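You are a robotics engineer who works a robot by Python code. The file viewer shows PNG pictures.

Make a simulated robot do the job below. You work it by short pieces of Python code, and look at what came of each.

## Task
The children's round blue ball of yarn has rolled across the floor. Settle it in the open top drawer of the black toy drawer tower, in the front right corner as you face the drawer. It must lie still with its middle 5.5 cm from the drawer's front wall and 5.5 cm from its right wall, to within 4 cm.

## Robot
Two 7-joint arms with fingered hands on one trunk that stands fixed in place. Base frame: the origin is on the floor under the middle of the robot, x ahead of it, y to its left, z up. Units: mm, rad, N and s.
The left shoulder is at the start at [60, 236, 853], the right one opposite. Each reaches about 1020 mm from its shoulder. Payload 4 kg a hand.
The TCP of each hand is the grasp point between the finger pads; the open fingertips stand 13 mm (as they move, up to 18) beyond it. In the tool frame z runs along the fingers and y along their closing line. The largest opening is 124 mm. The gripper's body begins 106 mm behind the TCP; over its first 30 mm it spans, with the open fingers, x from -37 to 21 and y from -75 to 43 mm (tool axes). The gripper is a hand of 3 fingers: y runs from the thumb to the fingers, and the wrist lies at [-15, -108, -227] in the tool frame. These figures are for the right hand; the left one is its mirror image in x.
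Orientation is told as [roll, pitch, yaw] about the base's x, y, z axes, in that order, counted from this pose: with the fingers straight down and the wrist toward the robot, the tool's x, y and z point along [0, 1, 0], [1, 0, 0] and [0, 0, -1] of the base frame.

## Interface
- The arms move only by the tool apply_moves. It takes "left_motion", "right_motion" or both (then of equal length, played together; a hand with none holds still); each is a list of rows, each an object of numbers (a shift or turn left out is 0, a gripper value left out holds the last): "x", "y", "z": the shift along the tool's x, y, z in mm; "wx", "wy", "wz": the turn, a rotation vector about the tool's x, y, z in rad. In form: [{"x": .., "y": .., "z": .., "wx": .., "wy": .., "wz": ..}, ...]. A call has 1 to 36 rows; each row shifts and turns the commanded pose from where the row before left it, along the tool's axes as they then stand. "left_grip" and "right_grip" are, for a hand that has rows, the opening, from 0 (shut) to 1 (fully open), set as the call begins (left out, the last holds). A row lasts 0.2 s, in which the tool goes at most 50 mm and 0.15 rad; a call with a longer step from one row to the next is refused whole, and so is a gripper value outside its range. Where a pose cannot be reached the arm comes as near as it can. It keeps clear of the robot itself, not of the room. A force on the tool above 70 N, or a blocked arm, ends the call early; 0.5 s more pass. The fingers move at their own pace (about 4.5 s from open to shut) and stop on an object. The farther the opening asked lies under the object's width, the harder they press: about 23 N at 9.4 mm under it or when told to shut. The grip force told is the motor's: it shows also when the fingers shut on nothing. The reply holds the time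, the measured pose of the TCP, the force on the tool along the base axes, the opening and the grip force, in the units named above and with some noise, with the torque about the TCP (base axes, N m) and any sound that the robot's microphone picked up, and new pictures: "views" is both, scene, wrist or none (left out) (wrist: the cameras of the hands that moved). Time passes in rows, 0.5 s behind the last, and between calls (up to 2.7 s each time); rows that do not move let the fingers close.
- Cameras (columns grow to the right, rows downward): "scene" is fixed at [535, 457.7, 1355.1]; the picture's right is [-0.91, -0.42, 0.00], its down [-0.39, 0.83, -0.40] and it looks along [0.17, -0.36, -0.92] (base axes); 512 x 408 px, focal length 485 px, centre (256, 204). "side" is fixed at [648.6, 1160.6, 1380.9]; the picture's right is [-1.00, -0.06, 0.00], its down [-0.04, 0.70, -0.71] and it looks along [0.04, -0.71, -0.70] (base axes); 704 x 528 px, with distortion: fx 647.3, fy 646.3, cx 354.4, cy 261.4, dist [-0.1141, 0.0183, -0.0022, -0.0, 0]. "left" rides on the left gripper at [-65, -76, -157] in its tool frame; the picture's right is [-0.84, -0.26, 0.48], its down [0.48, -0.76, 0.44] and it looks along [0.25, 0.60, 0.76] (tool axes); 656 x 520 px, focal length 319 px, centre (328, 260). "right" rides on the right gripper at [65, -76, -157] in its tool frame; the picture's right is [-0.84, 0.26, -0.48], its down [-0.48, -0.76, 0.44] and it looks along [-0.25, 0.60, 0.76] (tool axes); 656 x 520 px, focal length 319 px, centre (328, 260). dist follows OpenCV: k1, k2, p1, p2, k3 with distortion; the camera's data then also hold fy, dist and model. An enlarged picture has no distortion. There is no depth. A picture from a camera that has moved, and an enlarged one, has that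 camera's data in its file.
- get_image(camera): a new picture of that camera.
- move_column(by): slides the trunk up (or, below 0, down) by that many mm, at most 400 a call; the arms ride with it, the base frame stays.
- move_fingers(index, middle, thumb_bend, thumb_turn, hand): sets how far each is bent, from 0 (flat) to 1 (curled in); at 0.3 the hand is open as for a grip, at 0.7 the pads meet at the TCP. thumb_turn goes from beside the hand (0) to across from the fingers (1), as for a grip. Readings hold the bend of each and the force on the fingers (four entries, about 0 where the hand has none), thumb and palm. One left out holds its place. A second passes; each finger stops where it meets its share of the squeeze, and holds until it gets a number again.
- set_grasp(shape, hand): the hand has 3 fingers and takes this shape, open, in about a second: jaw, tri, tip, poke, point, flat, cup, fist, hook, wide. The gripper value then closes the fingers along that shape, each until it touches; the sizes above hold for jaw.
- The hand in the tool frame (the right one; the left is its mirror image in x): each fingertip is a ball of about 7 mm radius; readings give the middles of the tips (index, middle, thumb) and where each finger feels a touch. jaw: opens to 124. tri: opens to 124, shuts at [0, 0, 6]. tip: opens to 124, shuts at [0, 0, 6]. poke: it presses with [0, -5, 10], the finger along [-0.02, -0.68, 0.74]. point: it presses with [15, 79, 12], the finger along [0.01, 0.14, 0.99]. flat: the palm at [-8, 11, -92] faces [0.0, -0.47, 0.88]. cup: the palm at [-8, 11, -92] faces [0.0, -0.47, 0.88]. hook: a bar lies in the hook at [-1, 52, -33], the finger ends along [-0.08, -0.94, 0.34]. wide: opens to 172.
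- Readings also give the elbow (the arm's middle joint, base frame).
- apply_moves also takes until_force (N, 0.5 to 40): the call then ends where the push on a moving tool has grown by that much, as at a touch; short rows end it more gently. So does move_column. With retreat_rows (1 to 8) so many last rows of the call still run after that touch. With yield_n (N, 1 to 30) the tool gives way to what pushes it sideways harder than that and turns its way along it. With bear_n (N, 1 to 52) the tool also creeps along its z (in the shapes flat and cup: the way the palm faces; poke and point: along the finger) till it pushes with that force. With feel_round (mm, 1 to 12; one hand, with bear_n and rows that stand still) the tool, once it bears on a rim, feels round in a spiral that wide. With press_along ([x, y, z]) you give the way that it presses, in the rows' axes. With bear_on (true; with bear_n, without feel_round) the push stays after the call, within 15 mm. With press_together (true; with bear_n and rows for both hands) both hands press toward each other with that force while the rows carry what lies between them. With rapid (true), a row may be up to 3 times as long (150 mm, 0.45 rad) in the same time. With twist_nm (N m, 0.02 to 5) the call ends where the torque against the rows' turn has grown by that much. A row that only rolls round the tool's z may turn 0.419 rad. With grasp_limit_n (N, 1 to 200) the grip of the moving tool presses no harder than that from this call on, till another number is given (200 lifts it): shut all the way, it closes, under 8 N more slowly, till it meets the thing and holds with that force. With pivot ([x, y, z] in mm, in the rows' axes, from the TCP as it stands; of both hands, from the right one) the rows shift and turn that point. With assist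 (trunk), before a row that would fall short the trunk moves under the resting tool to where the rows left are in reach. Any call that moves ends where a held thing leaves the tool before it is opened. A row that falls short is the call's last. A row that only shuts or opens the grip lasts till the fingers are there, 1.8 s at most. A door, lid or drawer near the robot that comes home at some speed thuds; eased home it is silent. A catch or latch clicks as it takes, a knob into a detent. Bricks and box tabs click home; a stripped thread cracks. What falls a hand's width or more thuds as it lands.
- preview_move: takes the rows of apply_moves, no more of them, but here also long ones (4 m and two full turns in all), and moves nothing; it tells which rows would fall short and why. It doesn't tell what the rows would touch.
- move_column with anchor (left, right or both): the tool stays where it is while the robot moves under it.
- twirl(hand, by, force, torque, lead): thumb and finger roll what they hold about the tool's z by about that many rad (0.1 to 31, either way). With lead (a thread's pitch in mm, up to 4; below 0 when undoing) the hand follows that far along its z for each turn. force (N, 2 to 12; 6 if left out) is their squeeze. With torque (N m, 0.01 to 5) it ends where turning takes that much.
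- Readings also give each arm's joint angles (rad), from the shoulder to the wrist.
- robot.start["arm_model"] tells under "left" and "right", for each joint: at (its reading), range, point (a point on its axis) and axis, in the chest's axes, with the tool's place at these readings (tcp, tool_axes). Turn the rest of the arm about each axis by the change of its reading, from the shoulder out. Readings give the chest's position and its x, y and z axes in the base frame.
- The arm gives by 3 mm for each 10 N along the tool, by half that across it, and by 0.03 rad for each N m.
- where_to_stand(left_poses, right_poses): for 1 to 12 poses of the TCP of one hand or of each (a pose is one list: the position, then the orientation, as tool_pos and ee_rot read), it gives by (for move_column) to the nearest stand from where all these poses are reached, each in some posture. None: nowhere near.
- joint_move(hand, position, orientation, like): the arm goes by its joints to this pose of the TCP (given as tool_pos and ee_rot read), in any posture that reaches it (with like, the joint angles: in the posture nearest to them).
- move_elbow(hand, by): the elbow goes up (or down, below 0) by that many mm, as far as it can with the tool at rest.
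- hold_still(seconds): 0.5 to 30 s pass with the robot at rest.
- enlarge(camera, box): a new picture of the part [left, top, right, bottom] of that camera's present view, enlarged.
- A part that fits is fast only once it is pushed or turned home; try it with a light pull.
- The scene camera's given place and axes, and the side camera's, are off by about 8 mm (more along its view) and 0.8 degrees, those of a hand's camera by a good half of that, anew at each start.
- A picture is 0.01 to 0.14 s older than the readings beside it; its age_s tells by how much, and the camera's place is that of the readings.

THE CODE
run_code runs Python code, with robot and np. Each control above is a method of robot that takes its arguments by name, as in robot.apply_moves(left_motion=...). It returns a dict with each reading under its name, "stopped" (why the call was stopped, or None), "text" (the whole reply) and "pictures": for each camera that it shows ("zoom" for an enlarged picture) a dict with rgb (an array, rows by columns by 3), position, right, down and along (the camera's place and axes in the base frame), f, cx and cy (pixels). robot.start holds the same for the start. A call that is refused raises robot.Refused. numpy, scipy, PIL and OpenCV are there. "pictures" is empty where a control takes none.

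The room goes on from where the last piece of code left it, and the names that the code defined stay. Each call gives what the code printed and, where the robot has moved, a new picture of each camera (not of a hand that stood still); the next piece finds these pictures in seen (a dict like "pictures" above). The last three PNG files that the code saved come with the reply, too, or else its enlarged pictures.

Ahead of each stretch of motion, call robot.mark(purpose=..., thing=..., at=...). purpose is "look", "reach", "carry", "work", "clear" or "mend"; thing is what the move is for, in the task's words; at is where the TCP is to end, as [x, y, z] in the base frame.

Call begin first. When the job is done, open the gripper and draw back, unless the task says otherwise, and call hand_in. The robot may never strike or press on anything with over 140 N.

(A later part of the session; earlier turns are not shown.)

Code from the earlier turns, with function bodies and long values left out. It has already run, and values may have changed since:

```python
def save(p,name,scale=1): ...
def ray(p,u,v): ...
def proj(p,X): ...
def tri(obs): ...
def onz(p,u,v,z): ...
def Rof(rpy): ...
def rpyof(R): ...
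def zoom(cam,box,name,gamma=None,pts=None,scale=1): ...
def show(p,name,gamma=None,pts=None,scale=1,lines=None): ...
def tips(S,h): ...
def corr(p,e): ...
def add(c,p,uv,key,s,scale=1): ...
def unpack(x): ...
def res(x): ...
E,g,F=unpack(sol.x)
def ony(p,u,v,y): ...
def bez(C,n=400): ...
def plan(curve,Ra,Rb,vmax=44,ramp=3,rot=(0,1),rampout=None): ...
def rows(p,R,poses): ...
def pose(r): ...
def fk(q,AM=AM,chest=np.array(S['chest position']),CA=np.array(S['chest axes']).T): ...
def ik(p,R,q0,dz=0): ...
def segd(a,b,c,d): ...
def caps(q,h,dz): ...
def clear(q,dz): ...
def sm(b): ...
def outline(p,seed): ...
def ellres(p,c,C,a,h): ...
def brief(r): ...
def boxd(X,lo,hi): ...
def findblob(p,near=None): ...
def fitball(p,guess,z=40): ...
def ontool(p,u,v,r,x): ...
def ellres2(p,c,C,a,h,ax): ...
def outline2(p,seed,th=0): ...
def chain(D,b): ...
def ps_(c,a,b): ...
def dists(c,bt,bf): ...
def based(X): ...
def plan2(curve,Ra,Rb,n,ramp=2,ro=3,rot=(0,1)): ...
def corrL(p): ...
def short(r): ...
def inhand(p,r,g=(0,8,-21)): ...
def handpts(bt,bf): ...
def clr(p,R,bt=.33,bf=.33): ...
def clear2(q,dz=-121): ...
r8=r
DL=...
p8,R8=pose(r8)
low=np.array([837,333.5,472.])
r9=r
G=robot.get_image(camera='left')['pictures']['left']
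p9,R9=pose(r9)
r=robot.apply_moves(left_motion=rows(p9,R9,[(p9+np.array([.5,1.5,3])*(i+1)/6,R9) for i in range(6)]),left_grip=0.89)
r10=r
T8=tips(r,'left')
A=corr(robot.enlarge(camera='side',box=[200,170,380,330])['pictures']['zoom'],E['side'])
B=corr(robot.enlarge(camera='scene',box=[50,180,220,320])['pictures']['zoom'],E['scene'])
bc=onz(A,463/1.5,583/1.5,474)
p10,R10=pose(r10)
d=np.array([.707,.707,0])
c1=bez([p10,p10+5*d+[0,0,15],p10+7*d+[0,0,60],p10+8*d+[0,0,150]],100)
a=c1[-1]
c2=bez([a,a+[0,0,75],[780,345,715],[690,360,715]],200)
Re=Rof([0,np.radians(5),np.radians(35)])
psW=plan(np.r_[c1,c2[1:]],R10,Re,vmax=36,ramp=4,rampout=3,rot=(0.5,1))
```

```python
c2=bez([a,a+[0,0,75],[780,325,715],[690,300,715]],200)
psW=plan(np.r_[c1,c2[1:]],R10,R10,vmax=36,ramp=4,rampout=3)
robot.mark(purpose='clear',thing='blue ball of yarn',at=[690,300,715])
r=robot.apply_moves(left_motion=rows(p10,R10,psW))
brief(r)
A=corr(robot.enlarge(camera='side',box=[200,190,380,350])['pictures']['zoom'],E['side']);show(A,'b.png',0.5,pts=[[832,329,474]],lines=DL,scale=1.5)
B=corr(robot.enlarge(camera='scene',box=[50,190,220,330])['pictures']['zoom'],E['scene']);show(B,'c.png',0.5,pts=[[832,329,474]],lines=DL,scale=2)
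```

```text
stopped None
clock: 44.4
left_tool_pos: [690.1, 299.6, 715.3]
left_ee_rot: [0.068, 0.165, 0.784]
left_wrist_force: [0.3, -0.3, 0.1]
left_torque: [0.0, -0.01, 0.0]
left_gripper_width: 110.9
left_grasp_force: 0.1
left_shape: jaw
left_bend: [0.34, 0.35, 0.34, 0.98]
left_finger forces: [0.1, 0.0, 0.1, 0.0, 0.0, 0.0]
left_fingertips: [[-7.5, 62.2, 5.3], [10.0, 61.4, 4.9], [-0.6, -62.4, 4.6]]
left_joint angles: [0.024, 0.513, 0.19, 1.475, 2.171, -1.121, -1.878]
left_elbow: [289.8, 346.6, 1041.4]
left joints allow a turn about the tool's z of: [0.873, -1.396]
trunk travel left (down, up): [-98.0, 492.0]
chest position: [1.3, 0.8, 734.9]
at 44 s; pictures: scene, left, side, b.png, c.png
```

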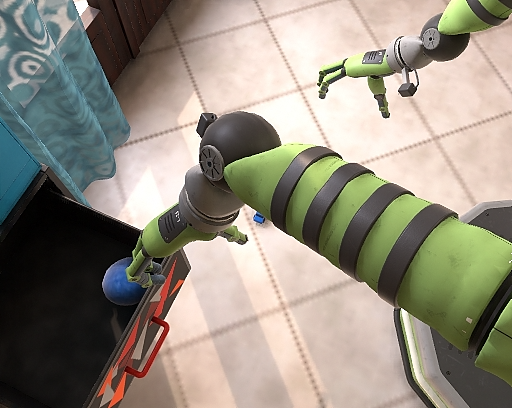

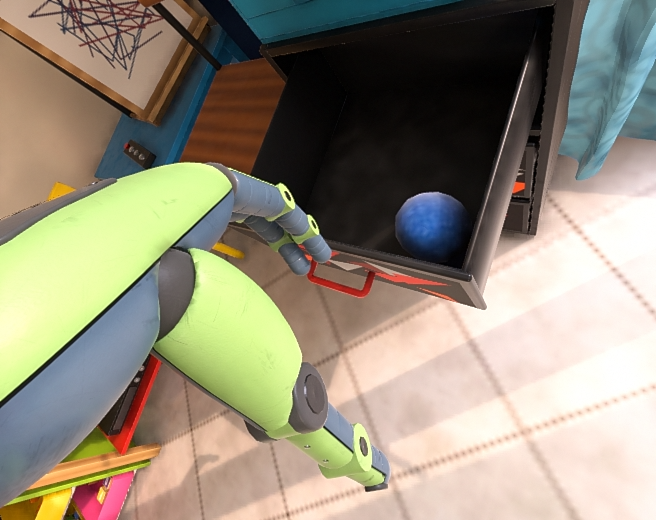

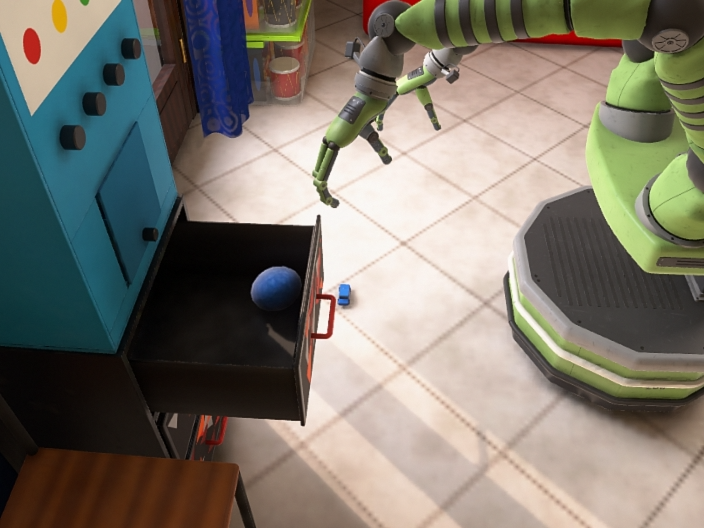

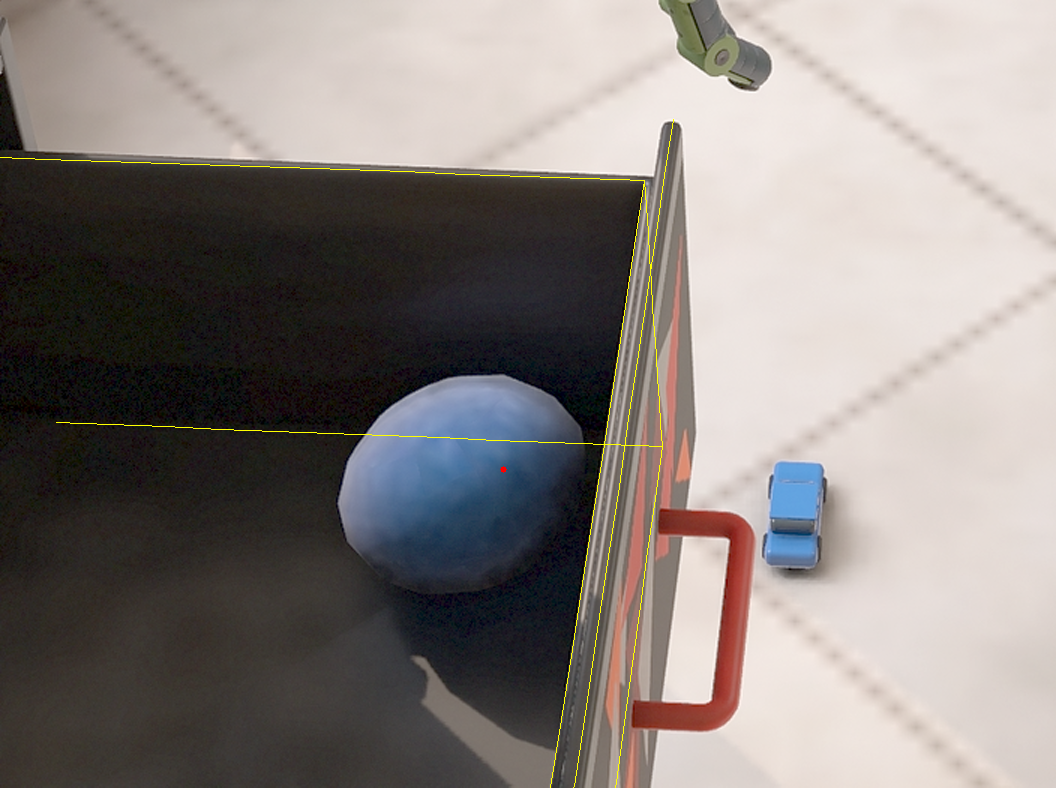

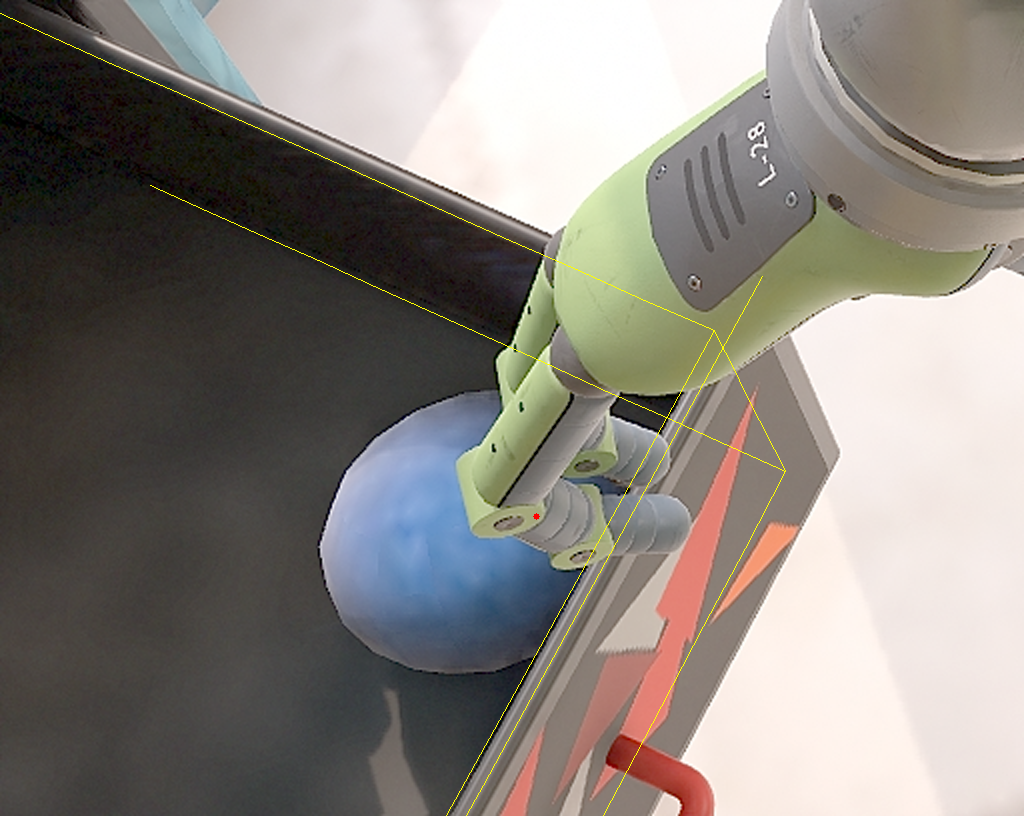

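```python
X,e=tri([(A,462/1.5,484/1.5),(B,478/2,532/2),(corrL(seen['left']),433,228)])
print(X,e,'from front',X[0]-777,'from right',X[1]-274,'err',np.hypot(X[0]-832,X[1]-329))
def cen(p):
    a=np.asarray(p['rgb']).astype(int)[230:420,200:400];m=(a[...,2]-a[...,0])>20;ys,xs=np.nonzero(m);return xs.mean(),ys.mean()
print(cen(A))
robot.hold_still(seconds=1.0)
print(cen(robot.enlarge(camera='side',box=[200,190,380,350])['pictures']['zoom']))
```

```text
[845.073 339.815 474.523] [2.03  1.829 3.139] from front 68.0728026142084 from right 65.81494931941967 err 16.966475679164187
(np.float64(98.68029110603368), np.float64(76.88618092578488))
(np.float64(98.65791924151358), np.float64(76.90535850334378))
at 45 s; pictures: scene, side, 126_zoom.png
```

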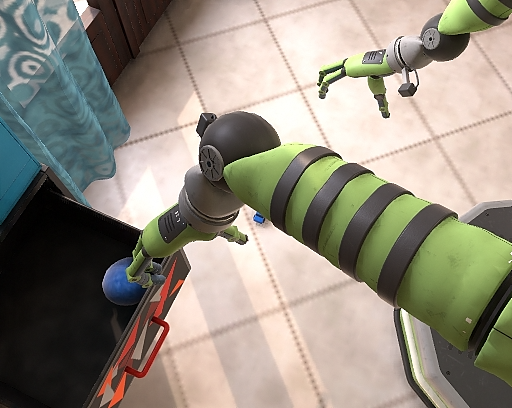

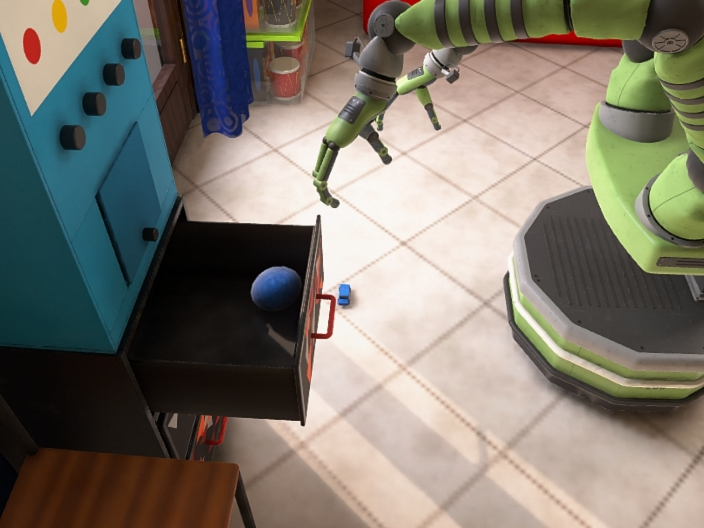

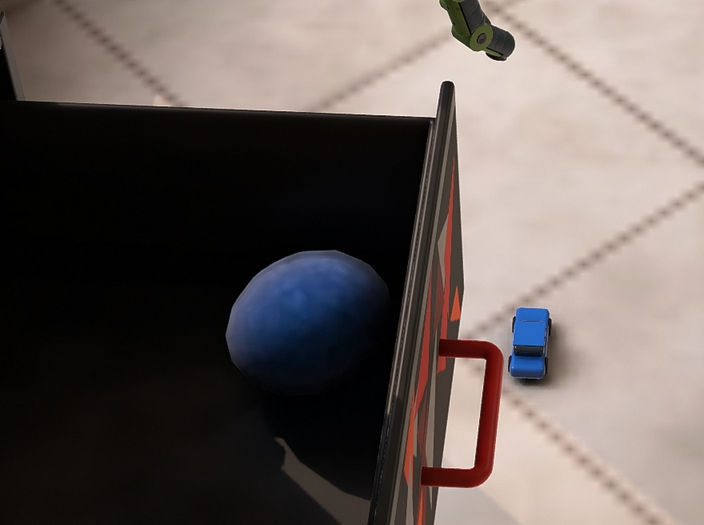

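Request:
hand_in()

```text
Handed in.
```

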